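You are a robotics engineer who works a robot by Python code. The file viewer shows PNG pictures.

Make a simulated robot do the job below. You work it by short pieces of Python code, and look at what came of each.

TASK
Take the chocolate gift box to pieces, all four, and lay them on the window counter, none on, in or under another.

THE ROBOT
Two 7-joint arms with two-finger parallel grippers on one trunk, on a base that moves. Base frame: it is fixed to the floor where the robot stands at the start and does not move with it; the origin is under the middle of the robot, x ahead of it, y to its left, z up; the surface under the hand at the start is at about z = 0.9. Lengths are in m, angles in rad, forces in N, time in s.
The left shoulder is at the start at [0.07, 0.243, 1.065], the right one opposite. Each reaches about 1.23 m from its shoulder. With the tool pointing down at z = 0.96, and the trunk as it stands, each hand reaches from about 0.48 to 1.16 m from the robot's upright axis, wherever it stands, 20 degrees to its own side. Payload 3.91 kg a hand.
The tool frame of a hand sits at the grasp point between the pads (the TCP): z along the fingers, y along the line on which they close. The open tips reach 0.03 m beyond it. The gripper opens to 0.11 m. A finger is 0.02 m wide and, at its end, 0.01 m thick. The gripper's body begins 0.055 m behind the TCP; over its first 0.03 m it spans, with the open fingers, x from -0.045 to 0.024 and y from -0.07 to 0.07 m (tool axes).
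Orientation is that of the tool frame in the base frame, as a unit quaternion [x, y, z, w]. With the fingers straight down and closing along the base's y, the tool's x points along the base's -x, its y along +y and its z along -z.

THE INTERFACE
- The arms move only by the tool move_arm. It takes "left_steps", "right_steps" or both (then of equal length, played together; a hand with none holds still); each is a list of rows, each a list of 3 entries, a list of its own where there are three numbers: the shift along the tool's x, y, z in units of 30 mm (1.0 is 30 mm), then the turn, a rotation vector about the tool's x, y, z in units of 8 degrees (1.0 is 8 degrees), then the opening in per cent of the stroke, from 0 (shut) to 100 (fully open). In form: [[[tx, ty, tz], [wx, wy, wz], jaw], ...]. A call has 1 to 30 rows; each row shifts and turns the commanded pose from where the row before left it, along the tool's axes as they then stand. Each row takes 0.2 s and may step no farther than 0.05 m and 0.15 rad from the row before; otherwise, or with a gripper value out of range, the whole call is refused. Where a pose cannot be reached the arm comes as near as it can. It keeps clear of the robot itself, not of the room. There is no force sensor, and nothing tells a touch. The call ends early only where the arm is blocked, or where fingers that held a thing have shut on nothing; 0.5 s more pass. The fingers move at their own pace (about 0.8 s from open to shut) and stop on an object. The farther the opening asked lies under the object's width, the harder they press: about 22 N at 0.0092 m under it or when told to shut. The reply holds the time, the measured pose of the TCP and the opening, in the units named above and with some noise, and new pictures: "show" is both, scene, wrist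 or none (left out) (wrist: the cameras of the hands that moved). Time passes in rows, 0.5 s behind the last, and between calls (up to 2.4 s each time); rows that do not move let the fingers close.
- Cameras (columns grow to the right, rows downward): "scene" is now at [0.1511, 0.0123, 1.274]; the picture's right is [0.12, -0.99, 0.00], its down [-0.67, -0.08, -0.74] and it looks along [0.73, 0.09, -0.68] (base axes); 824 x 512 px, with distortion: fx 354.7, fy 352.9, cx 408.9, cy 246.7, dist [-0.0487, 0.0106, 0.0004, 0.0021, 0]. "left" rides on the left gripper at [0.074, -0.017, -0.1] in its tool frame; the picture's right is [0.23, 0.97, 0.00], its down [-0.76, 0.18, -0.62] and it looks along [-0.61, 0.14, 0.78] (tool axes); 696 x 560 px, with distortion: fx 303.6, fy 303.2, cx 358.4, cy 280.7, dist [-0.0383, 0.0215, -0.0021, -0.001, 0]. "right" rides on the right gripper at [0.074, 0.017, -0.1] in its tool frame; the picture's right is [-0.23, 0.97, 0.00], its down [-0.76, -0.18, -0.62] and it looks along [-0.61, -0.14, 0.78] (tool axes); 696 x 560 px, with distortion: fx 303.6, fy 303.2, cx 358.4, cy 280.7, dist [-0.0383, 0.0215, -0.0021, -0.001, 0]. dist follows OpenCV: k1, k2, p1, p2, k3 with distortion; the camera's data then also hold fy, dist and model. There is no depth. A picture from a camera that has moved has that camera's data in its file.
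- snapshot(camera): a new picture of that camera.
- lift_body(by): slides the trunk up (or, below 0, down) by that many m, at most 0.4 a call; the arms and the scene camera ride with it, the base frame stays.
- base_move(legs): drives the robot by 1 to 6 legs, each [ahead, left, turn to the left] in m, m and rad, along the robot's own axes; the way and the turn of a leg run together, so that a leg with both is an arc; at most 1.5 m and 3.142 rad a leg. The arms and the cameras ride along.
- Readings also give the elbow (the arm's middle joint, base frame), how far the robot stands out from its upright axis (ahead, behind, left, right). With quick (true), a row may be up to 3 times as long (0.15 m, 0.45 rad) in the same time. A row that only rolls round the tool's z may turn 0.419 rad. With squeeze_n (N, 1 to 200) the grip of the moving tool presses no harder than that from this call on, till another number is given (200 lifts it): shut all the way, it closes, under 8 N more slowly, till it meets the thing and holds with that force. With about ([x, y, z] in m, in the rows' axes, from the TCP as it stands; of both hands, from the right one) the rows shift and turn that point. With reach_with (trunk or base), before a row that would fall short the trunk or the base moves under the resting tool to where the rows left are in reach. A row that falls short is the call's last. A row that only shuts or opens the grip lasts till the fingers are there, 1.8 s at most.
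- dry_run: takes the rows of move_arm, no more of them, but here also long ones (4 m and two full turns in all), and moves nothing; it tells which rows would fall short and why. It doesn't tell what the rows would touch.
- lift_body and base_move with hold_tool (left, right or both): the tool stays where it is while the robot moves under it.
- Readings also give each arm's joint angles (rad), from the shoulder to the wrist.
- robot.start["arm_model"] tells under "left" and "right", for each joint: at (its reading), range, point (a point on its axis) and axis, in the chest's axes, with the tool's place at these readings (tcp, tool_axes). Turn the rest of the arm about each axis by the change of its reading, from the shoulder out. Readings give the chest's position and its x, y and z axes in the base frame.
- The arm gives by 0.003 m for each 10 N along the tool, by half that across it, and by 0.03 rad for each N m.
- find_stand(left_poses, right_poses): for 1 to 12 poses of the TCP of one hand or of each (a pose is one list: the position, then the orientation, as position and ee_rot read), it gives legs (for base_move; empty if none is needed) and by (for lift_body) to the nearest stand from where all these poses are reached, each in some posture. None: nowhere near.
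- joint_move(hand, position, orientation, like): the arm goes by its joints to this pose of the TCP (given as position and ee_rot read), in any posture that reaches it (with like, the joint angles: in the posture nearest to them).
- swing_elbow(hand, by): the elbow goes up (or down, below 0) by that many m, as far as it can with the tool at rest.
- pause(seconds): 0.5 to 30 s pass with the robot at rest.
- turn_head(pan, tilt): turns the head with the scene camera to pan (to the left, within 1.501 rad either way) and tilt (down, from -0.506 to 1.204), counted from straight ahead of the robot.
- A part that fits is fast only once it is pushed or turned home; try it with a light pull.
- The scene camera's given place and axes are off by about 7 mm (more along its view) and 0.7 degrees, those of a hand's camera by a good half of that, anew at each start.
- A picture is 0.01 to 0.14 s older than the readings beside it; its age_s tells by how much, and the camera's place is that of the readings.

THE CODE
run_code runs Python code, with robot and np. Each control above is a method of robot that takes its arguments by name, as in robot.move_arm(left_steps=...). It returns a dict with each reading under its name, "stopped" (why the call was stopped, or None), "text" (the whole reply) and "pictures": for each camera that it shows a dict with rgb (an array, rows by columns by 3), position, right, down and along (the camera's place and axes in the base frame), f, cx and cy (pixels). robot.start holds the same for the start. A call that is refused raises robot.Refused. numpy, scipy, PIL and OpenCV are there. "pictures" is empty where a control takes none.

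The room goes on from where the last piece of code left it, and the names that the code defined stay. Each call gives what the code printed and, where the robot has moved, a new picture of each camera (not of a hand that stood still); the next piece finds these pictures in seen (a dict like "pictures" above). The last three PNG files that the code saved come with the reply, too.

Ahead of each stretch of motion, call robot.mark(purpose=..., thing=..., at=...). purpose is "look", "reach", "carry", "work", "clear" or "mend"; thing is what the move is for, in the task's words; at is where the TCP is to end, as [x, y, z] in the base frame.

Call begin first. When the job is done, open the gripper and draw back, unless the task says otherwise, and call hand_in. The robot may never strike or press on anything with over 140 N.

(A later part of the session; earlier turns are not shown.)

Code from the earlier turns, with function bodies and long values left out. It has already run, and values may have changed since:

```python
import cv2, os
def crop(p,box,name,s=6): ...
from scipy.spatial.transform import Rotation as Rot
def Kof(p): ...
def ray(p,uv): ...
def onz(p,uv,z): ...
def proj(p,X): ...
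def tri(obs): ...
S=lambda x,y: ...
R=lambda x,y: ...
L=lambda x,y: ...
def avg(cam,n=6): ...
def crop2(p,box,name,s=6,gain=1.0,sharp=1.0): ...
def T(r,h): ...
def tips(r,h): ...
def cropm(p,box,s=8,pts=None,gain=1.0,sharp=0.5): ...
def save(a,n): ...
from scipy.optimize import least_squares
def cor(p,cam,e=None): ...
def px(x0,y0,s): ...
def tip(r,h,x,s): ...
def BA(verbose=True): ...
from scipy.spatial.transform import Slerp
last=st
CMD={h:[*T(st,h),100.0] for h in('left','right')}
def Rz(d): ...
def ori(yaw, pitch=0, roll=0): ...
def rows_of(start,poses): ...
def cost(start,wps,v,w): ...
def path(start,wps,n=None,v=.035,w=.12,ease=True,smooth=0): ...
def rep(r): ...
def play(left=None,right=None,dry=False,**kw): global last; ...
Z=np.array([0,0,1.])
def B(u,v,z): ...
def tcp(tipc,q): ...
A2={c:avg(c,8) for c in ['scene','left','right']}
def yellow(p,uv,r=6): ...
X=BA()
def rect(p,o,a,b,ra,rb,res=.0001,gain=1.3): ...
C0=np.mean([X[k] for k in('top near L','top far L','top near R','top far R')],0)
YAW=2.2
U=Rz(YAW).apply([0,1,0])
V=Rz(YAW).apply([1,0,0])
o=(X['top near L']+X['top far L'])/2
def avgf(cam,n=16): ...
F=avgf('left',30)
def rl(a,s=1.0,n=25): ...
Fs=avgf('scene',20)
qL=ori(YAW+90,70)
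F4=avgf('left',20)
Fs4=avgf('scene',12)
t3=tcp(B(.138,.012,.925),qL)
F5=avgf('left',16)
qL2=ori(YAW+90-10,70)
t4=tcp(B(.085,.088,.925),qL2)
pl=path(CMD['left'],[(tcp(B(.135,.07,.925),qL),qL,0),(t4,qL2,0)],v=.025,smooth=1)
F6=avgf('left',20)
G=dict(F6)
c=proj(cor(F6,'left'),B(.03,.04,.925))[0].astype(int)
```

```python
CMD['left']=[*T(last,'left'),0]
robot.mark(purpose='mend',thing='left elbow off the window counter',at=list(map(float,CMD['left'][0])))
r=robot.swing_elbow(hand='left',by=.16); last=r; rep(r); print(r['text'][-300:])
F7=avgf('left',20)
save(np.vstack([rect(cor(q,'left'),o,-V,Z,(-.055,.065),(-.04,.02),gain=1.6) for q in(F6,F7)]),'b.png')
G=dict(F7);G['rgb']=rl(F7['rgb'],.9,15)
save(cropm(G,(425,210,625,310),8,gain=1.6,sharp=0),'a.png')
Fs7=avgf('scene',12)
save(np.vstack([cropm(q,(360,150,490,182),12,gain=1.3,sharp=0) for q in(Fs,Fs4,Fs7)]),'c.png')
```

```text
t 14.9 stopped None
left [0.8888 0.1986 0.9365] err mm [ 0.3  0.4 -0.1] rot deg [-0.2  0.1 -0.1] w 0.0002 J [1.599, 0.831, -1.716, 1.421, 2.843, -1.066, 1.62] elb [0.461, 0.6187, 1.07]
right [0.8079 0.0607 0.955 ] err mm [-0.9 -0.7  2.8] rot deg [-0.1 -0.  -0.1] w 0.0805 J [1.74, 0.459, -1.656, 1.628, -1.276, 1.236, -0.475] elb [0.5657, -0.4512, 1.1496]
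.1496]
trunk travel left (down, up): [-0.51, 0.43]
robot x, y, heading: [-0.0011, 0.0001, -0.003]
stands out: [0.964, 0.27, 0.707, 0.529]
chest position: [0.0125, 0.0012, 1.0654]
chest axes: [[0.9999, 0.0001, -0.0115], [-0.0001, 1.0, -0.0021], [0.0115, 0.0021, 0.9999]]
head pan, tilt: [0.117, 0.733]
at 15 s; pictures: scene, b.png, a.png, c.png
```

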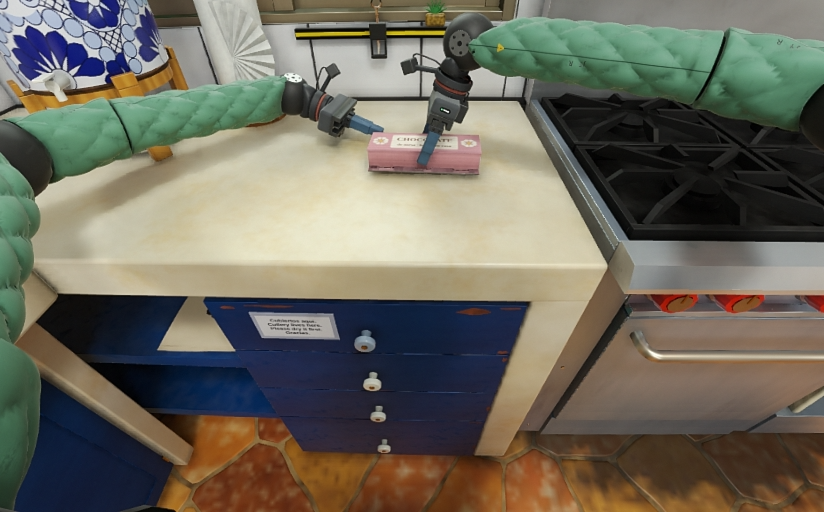

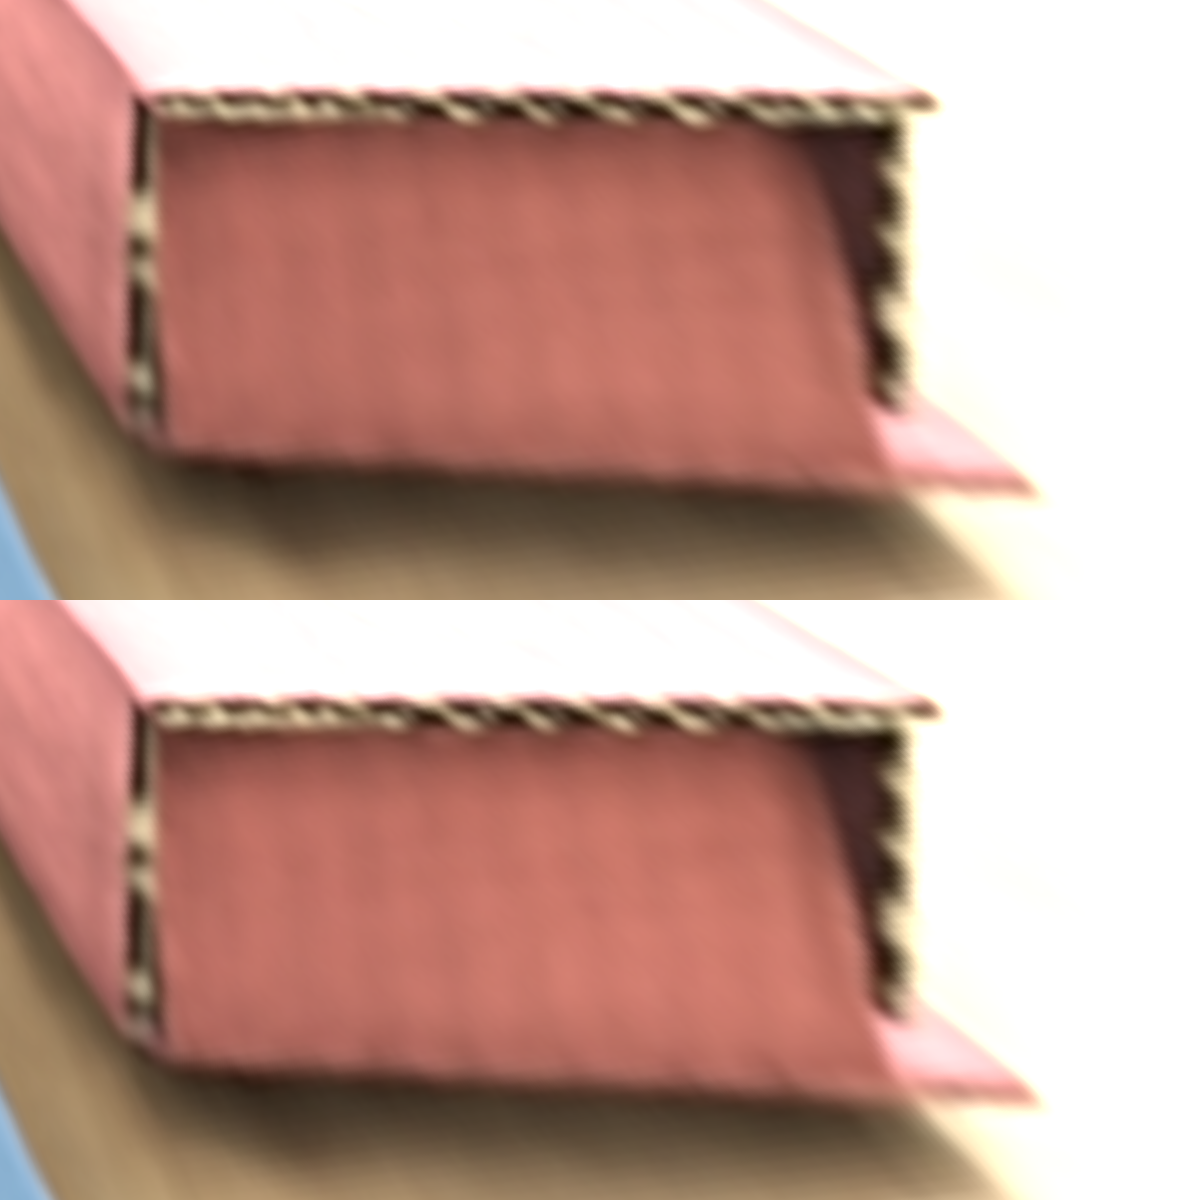

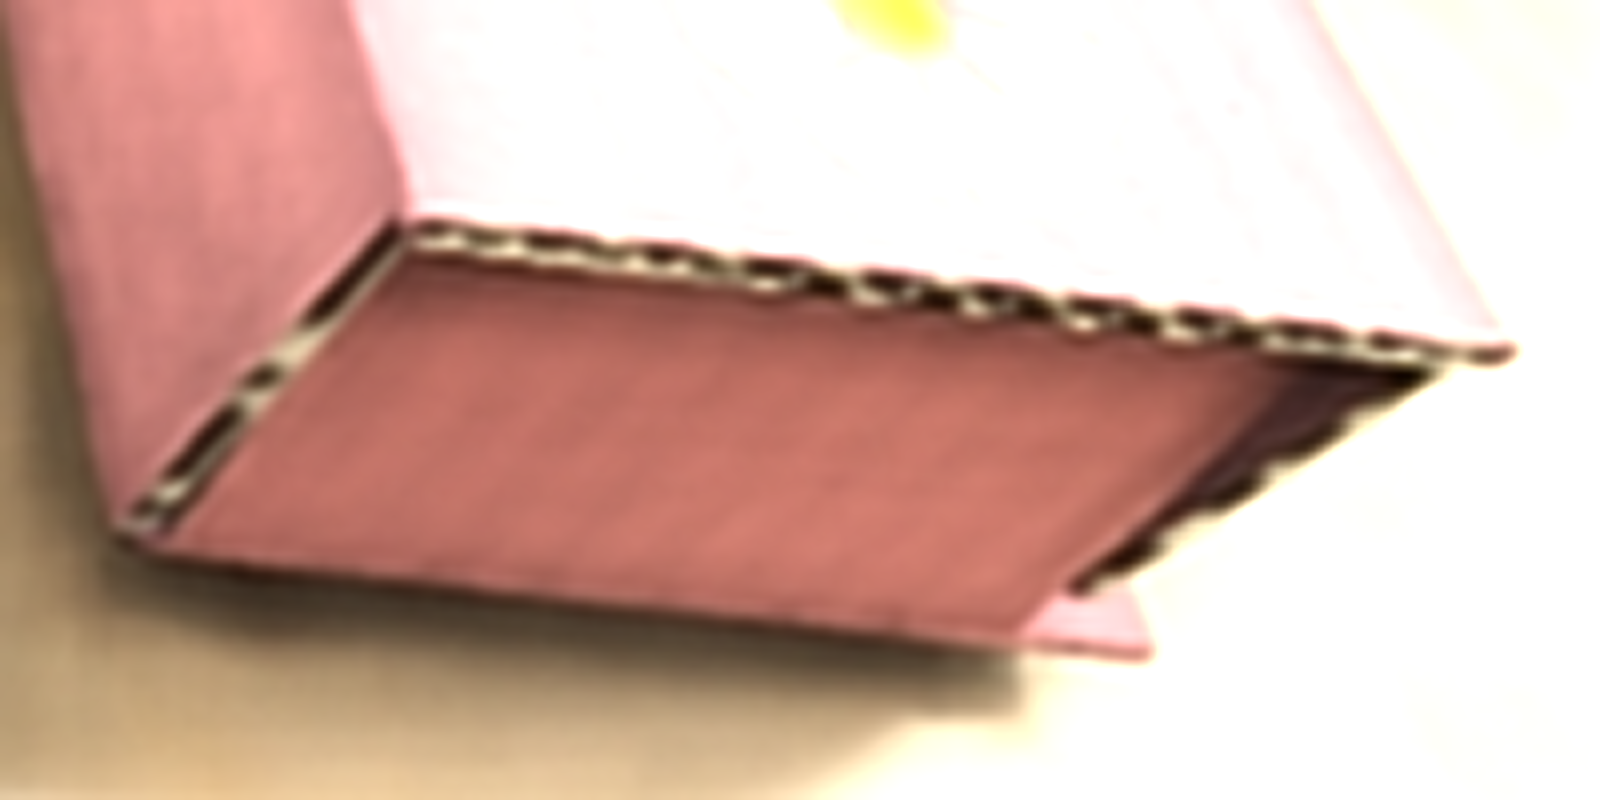

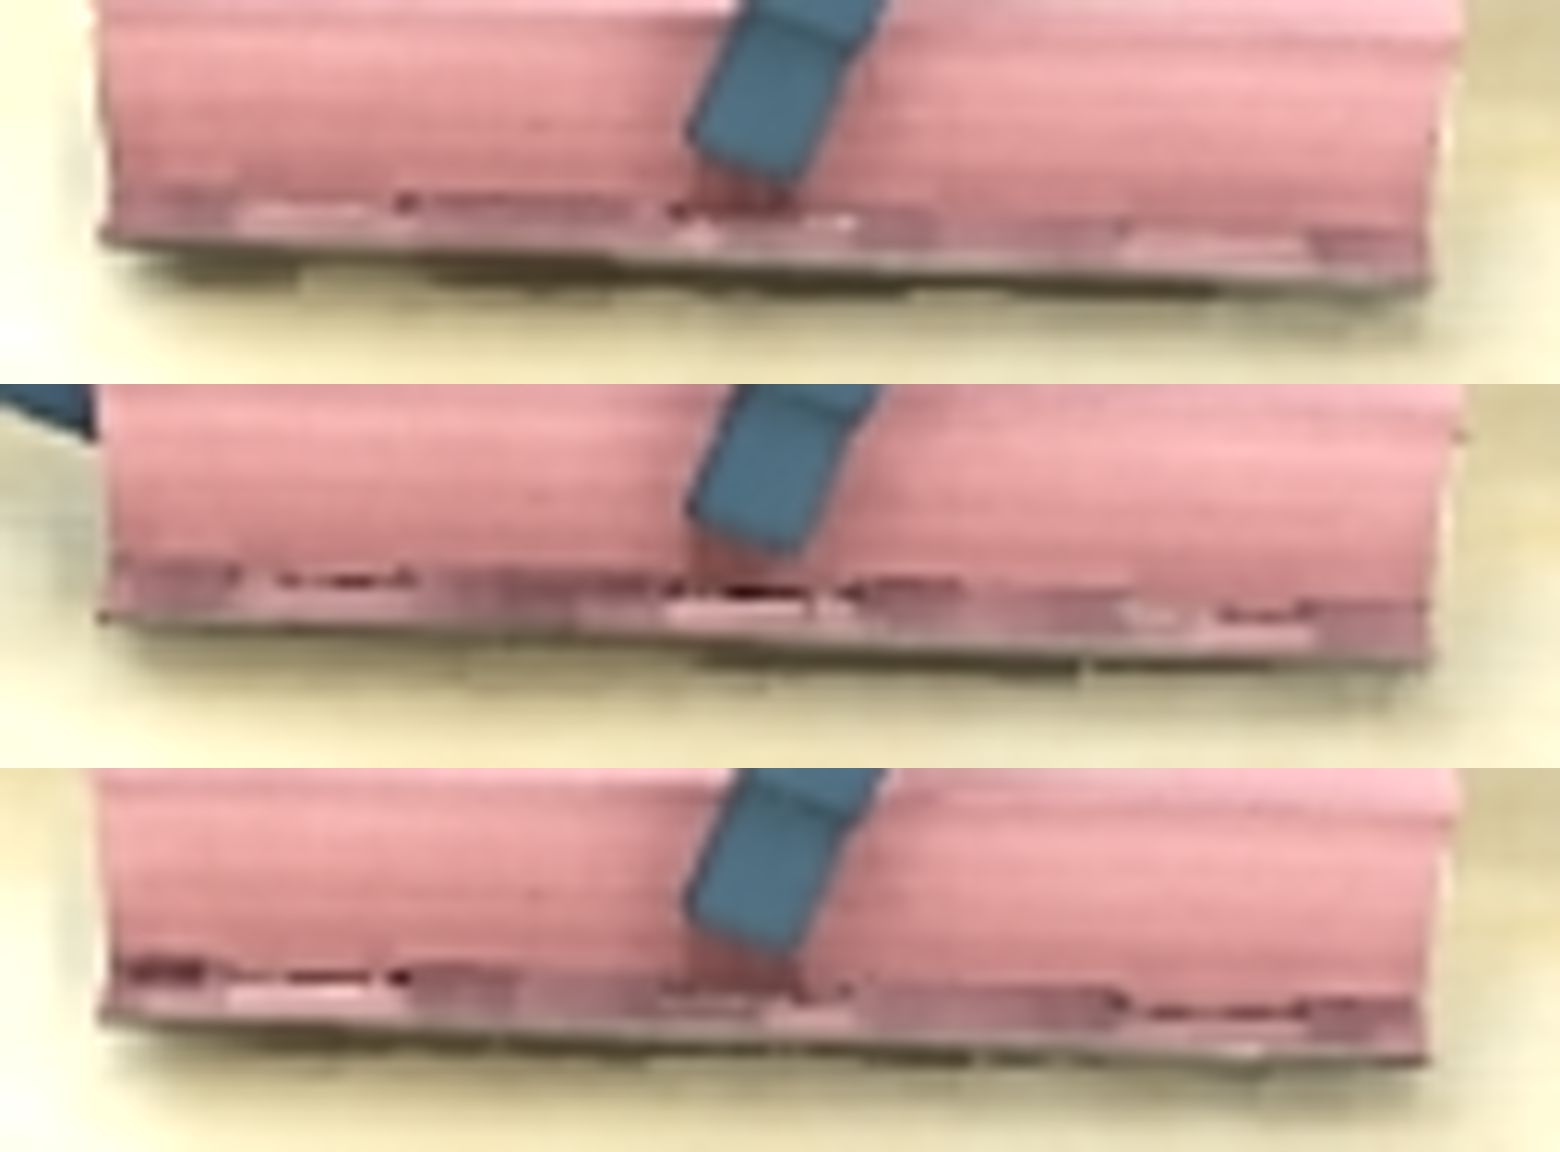

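```python
qL=ori(YAW,0,22)
t5=tcp(B(.096,-.056,.922),qL)
q0=CMD['left'][1]; sl=Slerp([0,1],Rot.concatenate([q0,qL]))
w=[(tcp(B(.135,.055,.955),sl(.27)),sl(.27),0),(tcp(B(.135,-.035,.96),sl(.68)),sl(.68),0),(tcp(B(.105,-.058,.938),sl(.93)),sl(.93),0),(t5,qL,0)]
pl=path(CMD['left'],w,v=.025,smooth=2)
r=play(left=pl,dry=True)
if 'short' not in r['text']:
    robot.mark(purpose='reach',thing='front lip of the chocolate gift box',at=list(map(float,t5-.02*Z)))
    r=play(left=pl)
    F8=avgf('left',16)
    G=dict(F8);G['rgb']=rl(F8['rgb'],.9,15)
    save(cropm(G,(0,90,440,330),4,gain=1.3,sharp=0),'a.png')
    save(rect(cor(F8,'left'),B(0,-.0395,.948),-U,Z,(-.125,.125),(-.07,.01),res=.00016,gain=1.5),'b.png')
```

```text
15 every row is in reach
t 18.3 stopped None
left [0.7482 0.1761 0.9531] err mm [-0.3  3.5  3.3] rot deg [0.7 0.  0.2] w 0.0002 J [1.709, 0.897, -1.604, 1.895, 1.859, -1.292, 1.016] elb [0.4307, 0.6378, 1.1146]
right [0.8097 0.0552 0.9548] err mm [ 0.9 -6.2  2.6] rot deg [-0.6 -0.3  0.3] w 0.0818 J [1.744, 0.463, -1.658, 1.623, -1.276, 1.244, -0.487] elb [0.5667, -0.4516, 1.1451]
at 18 s; pictures: scene, right, left, a.png, b.png
```

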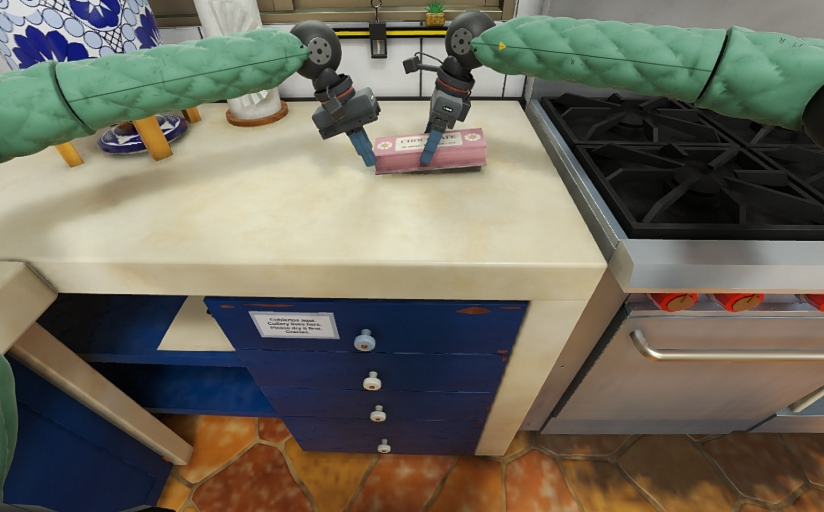

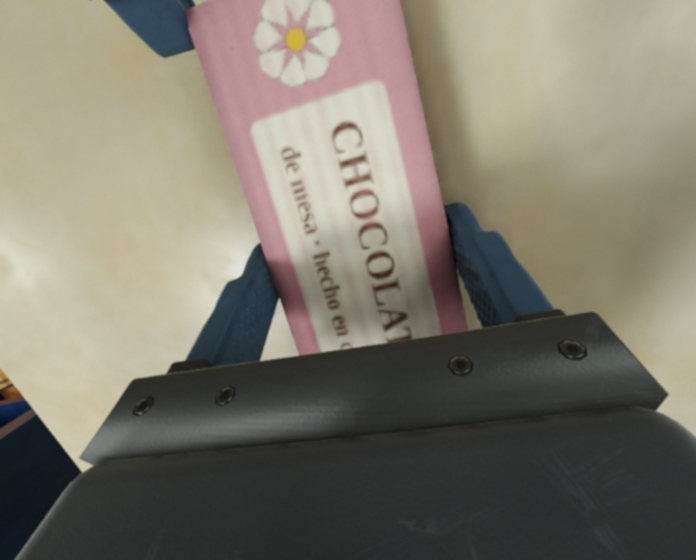

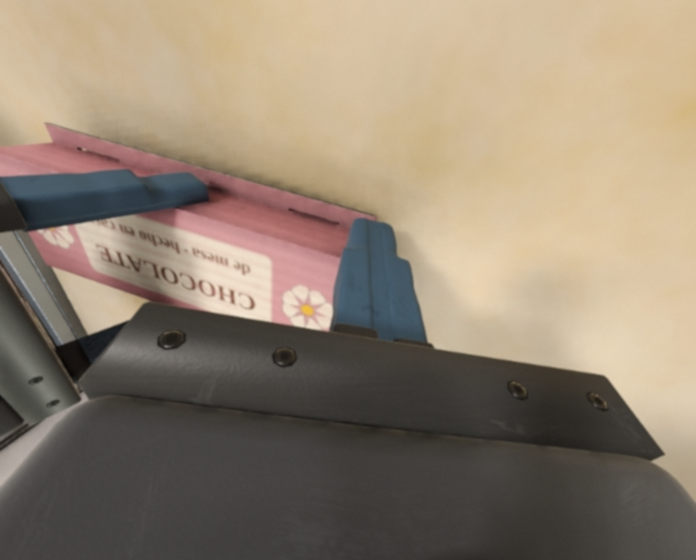

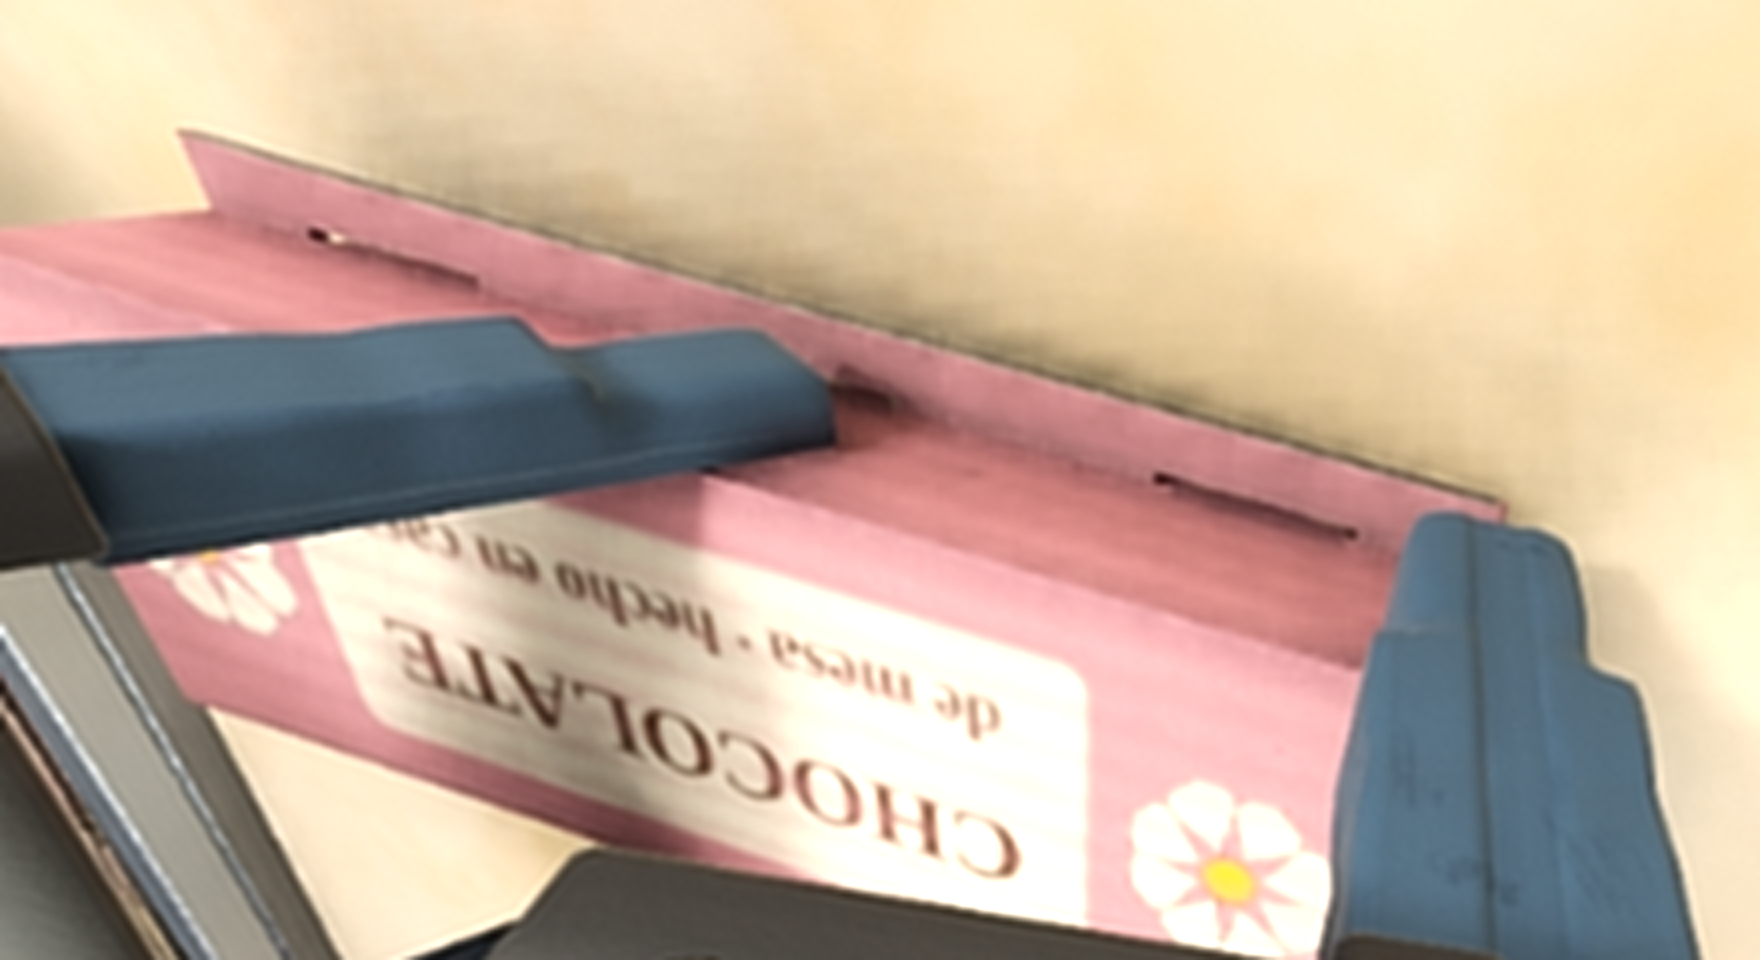

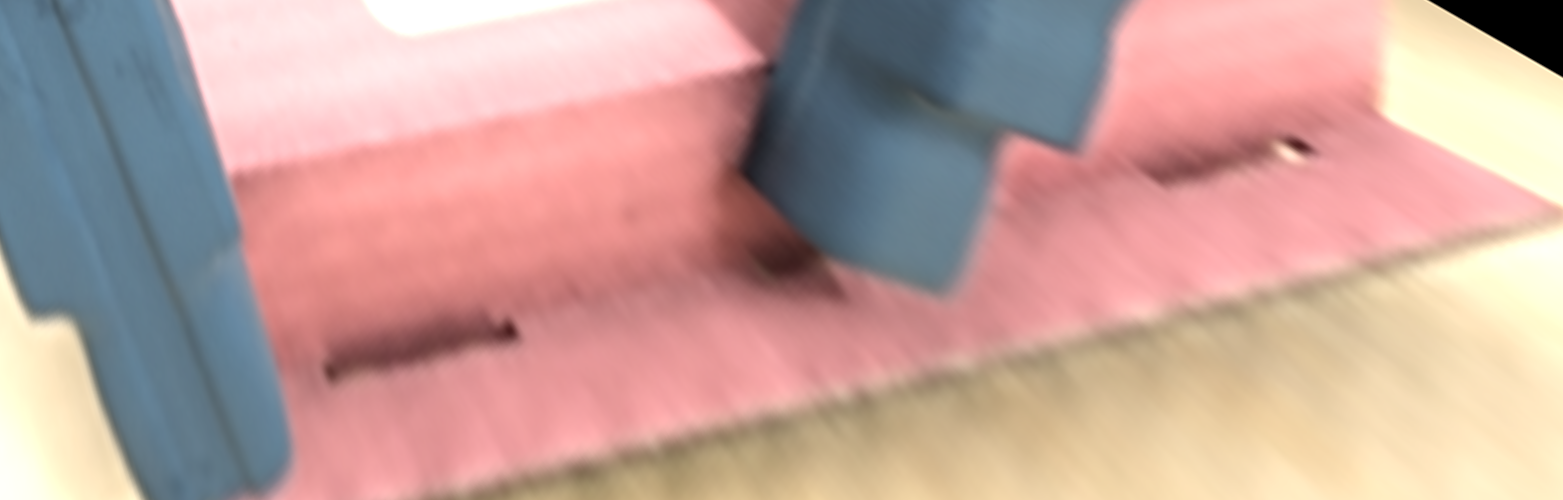

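```python
A8={c:avgf(c,8) for c in ['scene','right']};A8['left']=F8
save(cropm(A8['scene'],(335,110,505,190),9,sharp=0),'a.png')
save(cropm(A8['right'],(80,0,260,110),7,gain=1.4,sharp=1,pts=tips(last,'left')),'b.png')
def toB(p): p=np.atleast_2d(p)-C0; return np.squeeze(np.stack([p@U,p@V,p[:,2]],1))
M={k:toB(v)-[0,0,.937] for k,v in X.items()}
def fitpose(obs,x0=None):
    def res(v):
        q=Rot.from_rotvec(v[3:]);r=[]
        for c,p,k,uv in obs:
            m=M[k] if isinstance(k,str) else np.array(k)
            y=B(*v[:3])+q.apply(m[0]*U+m[1]*V+m[2]*Z); r+=list(proj(cor(p,c),y)[0]-uv)
        return r
    s=least_squares(res,[0,0,.94,0,0,0] if x0 is None else x0,x_scale=.01)
    print('top centre',s.x[:3],'rot deg',np.degrees(s.x[3:]),'res',np.round(s.fun,1)); return s.x
f=px(0,90,4)
v=fitpose([('left',F8,'flowerL',yellow(F8,(307,309),9)),('right',A8['right'],'flowerL',yellow(A8['right'],(295,39),14)),
('right',A8['right'],'top near L',(187,7)),('left',F8,'top far R',f(190,700)),('scene',A8['scene'],'flowerL',yellow(A8['scene'],(388,144),2)),('scene',A8['scene'],'flowerR',yellow(A8['scene'],(473,136),2))])
print(toB(tips(last,'left')))
```

```text
top centre [-0.0081  0.0021  0.9477] rot deg [-5.8807 -1.5494  3.4473] res [ 1.1  0.5  2.6 -1.7 -2.1  2.3 -0.5 -1.1 -1.5  0.  -0.2  0. ]
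[[ 0.0998 -0.0461  0.9252]
 [ 0.0997 -0.0661  0.9252]
 [ 0.0905 -0.046   0.9288]
 [ 0.0904 -0.066   0.9288]
 [ 0.1    -0.0461  0.9251]
 [ 0.0999 -0.0661  0.9251]
 [ 0.1093 -0.0461  0.9215]
 [ 0.1092 -0.0661  0.9215]]
at 18 s; pictures: a.png, b.png
```

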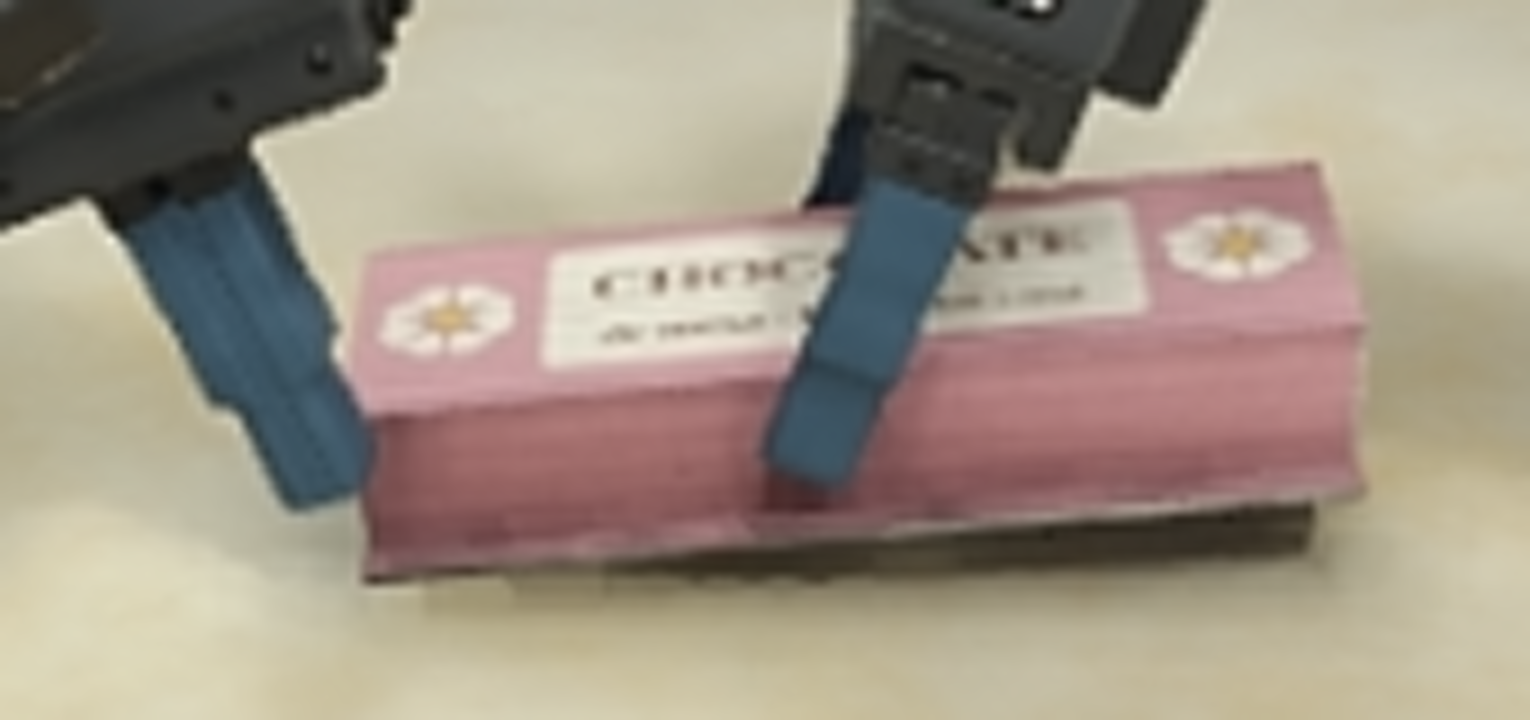

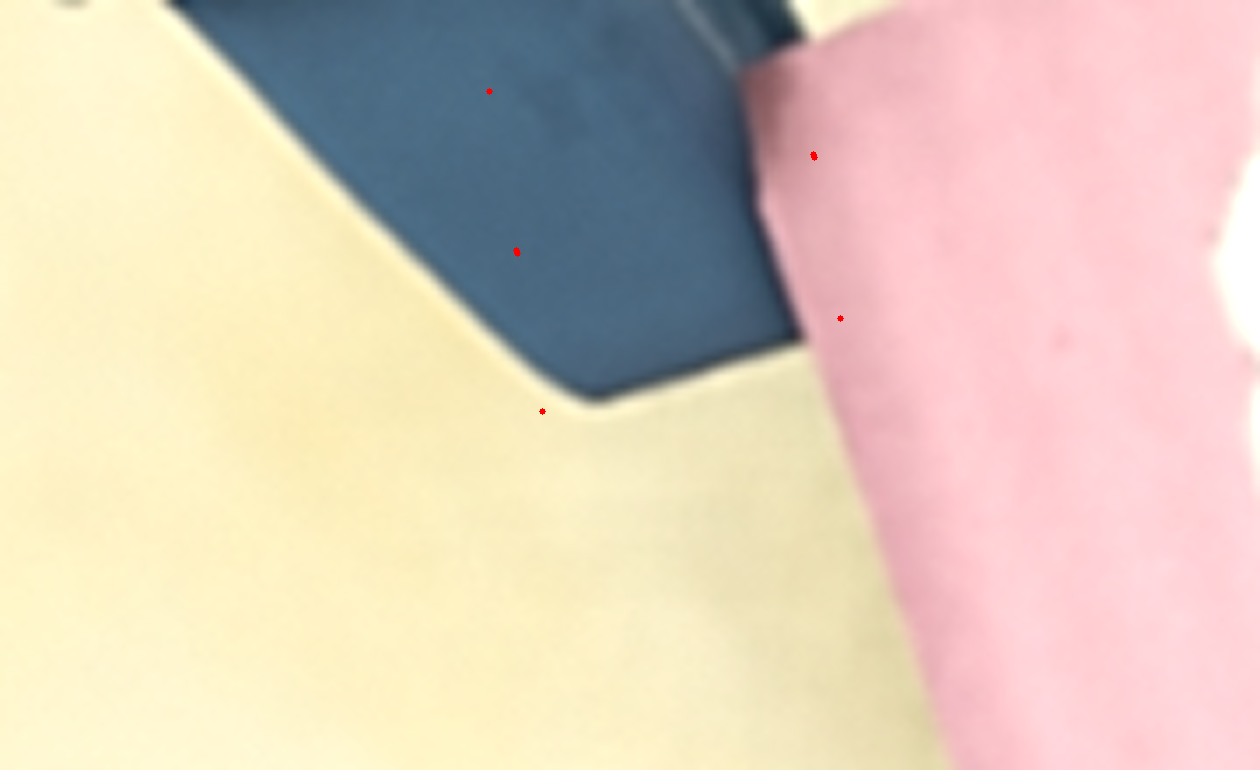

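```python
t6=t5+.012*U-.004*V+.004*Z; t7=t5+.010*U-.010*V+.003*Z
robot.mark(purpose='mend',thing='left finger off the cover of the chocolate gift box',at=list(map(float,t7)))
r=play(left=[(t6,qL,0),(t7,qL,0)])
A9={c:avgf(c,10) for c in ['scene','right','left']}
save(cropm(A9['scene'],(335,110,505,190),9,sharp=0),'a.png')
save(cropm(A9['right'],(60,0,500,360),3,gain=1.2,sharp=1,pts=tips(last,'left')),'b.png')
G=dict(A9['left']);G['rgb']=rl(G['rgb'],.9,15)
save(cropm(G,(0,100,440,340),4,gain=1.3,sharp=0),'c.png')
```

```text
t 19.3 stopped None
left [0.7388 0.1804 0.9521] err mm [ 0.7 -1.8 -0.7] rot deg [-0.   0.1  0. ] w 0.0002 J [1.703, 0.92, -1.595, 1.92, 1.864, -1.285, 1.016] elb [0.4239, 0.6492, 1.1095]
right [0.8078 0.0595 0.9544] err mm [-1.  -1.9  2.2] rot deg [-0.1 -0.  -0.1] w 0.0814 J [1.74, 0.459, -1.655, 1.627, -1.271, 1.237, -0.476] elb [0.5665, -0.4481, 1.1445]
at 19 s; pictures: scene, right, left, a.png, b.png, c.png
```

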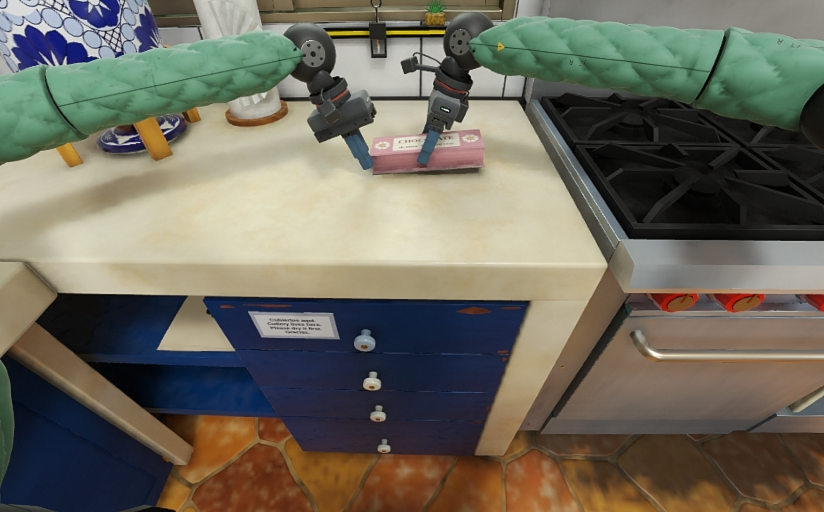

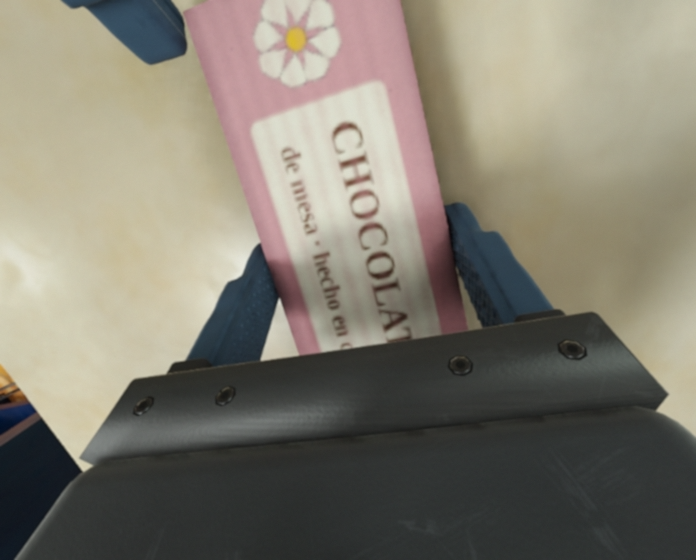

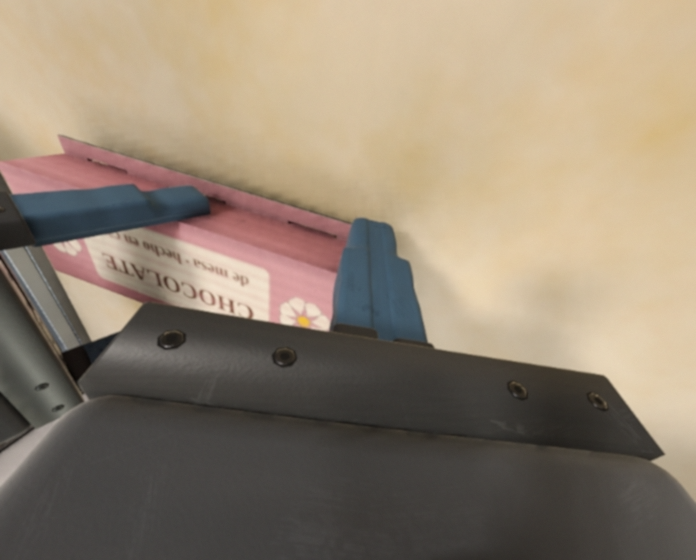

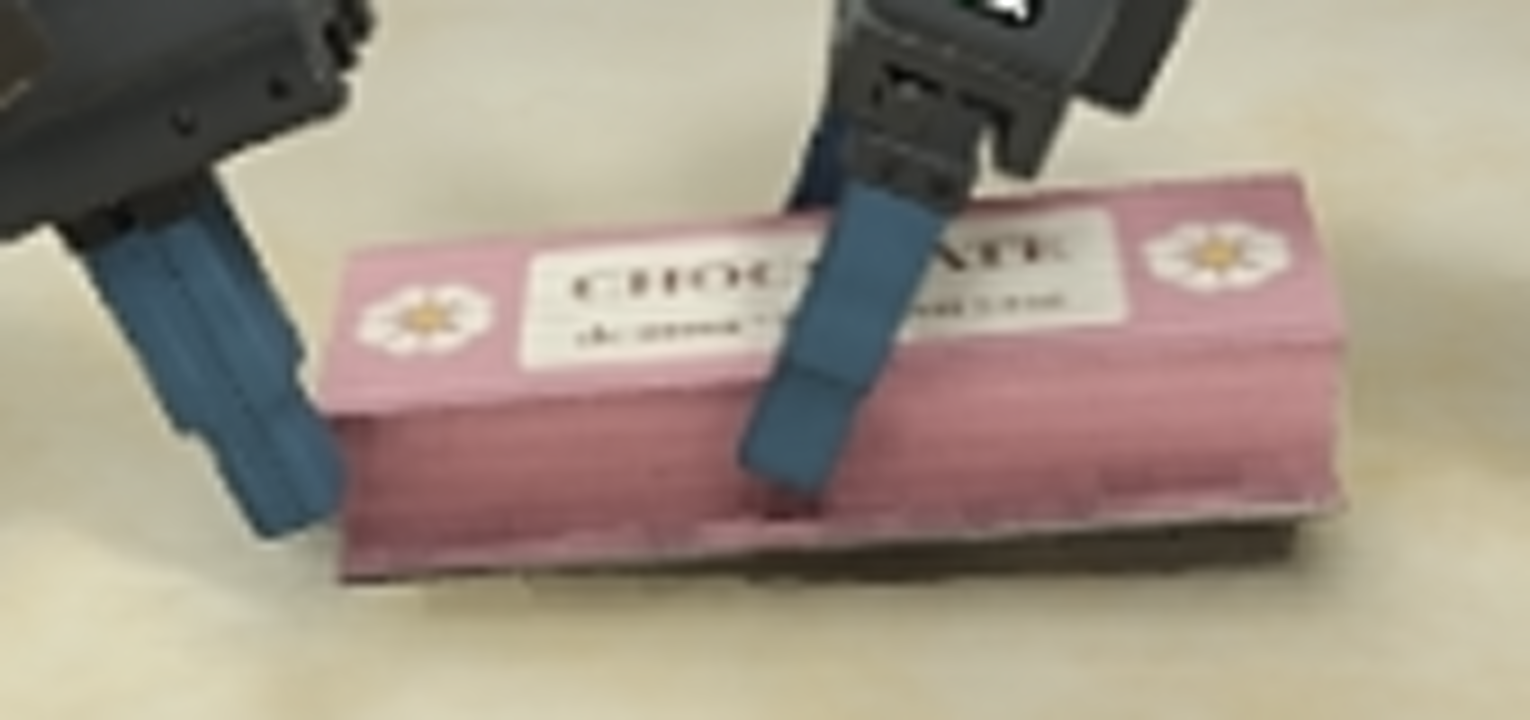

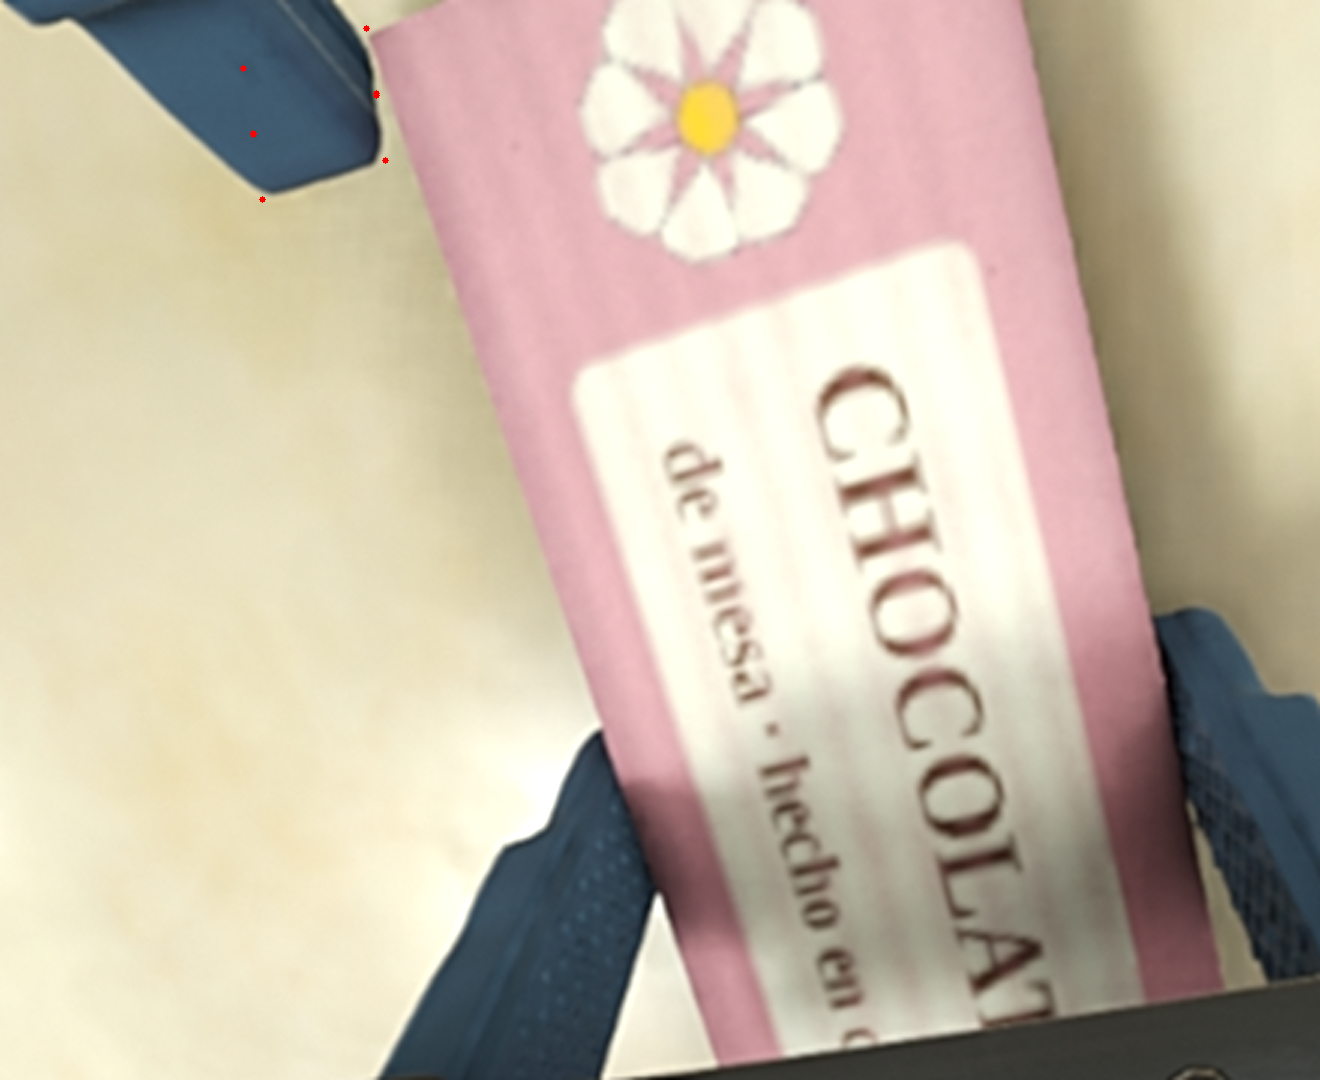

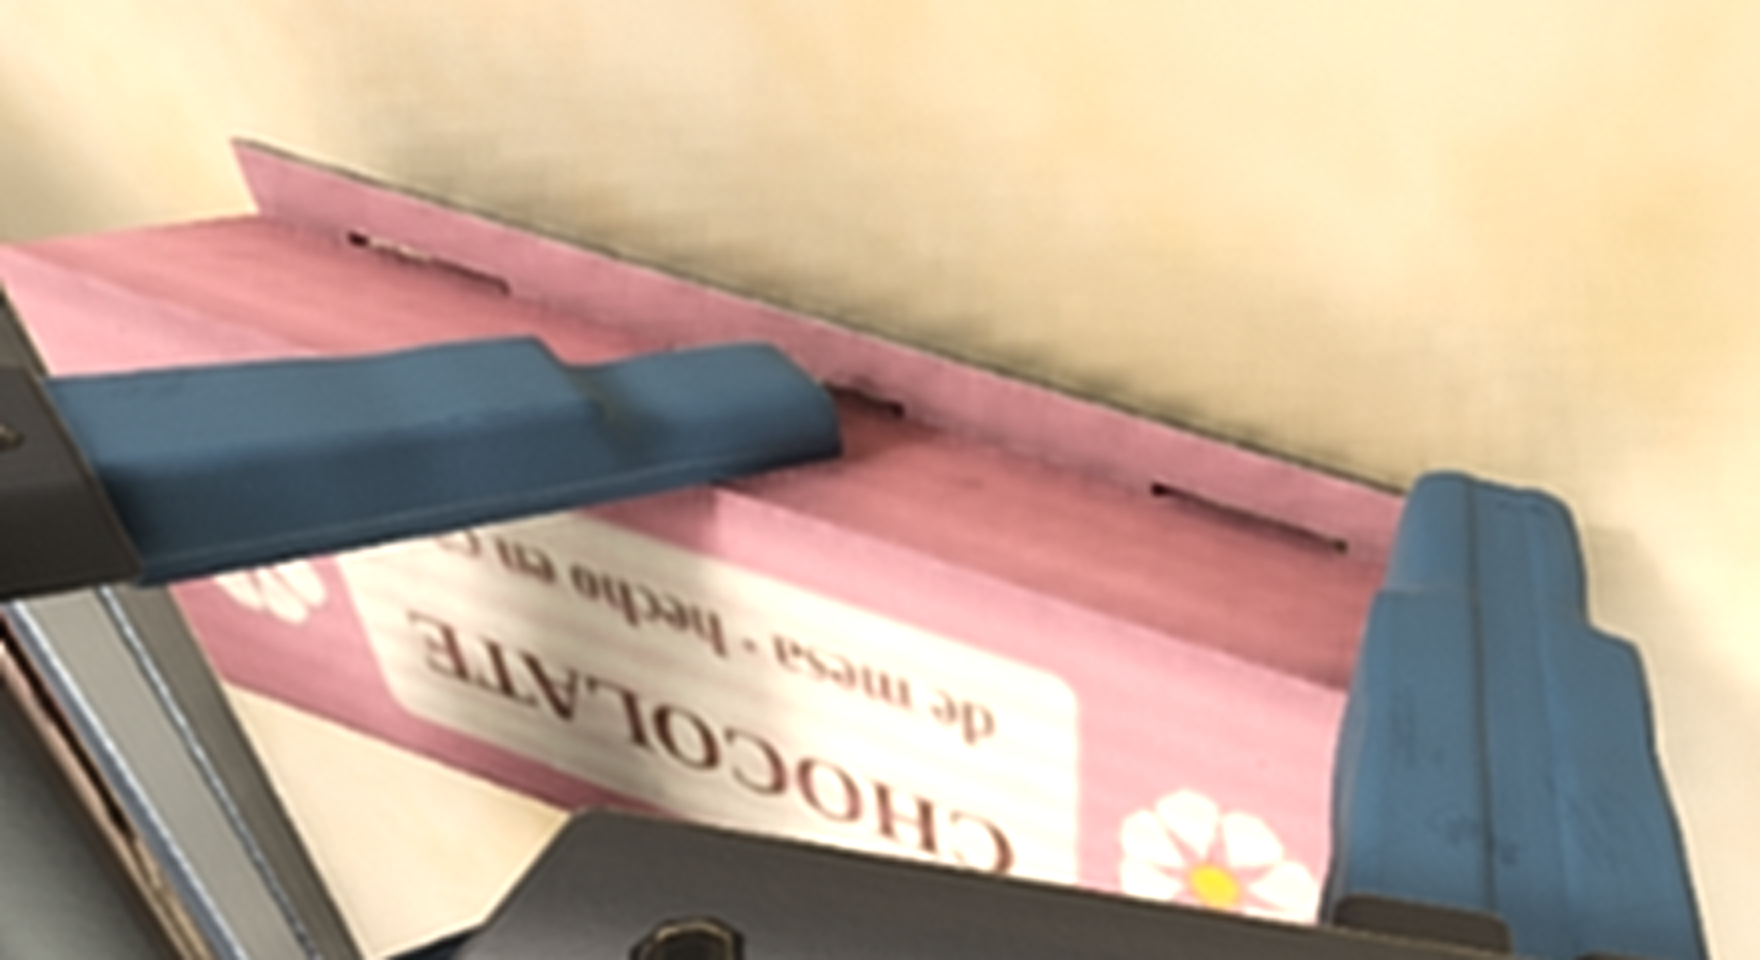

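```python
fs=px(335,110,9); f=px(0,100,4); fr=px(60,0,3)
v=fitpose([('left',A9['left'],'flowerL',f(1218,886)),('right',A9['right'],'flowerL',yellow(A9['right'],(295,39),14)),
('right',A9['right'],'top near L',fr(372,38)),('left',A9['left'],'top far R',f(226,683)),('scene',A9['scene'],'flowerL',fs(426,318)),('scene',A9['scene'],'flowerR',fs(1217,256)),
('scene',A9['scene'],'top far R',fs(1298,173)),('scene',A9['scene'],'top far L',fs(351,250)),('scene',A9['scene'],'top near R',fs(1346,340)),('left',A9['left'],'top near R',f(0,246))])
print(toB(tri([(cor(A9['left'],'left'),f(230,139)),(cor(A9['scene'],'scene'),fs(1345,508))])[0]))
q=Rot.from_rotvec(v[3:])
def onbox(v,m): return B(*v[:3])+Rot.from_rotvec(v[3:]).apply(m[0]*U+m[1]*V+m[2]*Z)
for k in('flange L','flange R','top near L'): print(k,toB(onbox(v,M[k])))
def overlay(p,cam,lines,box,s=3,gain=1.2):
    a=cropm(p,box,s,gain=gain); pc=cor(p,cam)
    for P0,P1 in lines:
        uv=proj(pc,np.linspace(P0,P1,20)); uv=((uv+.5-np.array(box[:2]))*s).astype(np.int32)
        cv2.polylines(a,[uv],False,(0,160,0),1)
    return a
cs=[onbox(v,M[k]) for k in('top near L','top far L','top far R','top near R')]
ln=[(cs[i],cs[(i+1)%4]) for i in range(4)]+[(onbox(v,M['flange L']),onbox(v,M['flange R']))]
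save(overlay(A9['left'],'left',ln,(0,100,440,340),3),'a.png');save(overlay(A9['right'],'right',ln,(60,0,500,360),2),'b.png')
```

```text
top centre [-0.004  -0.0005  0.9471] rot deg [-4.7714 -1.8279  3.85  ] res [-0.1 -0.4  0.4 -0.7 -0.2  0.5  0.5  0.   0.4 -0.   0.2  0.2 -0.  -0.6
 -0.5 -0.7  0.  -0.3 -0.2 -0.5]
[-0.1211 -0.043   0.9208]
flange L [ 0.0994 -0.0571  0.9007]
flange R [-0.1211 -0.042   0.9197]
top near L [ 0.1035 -0.0471  0.9365]
at 19 s; pictures: a.png, b.png
```

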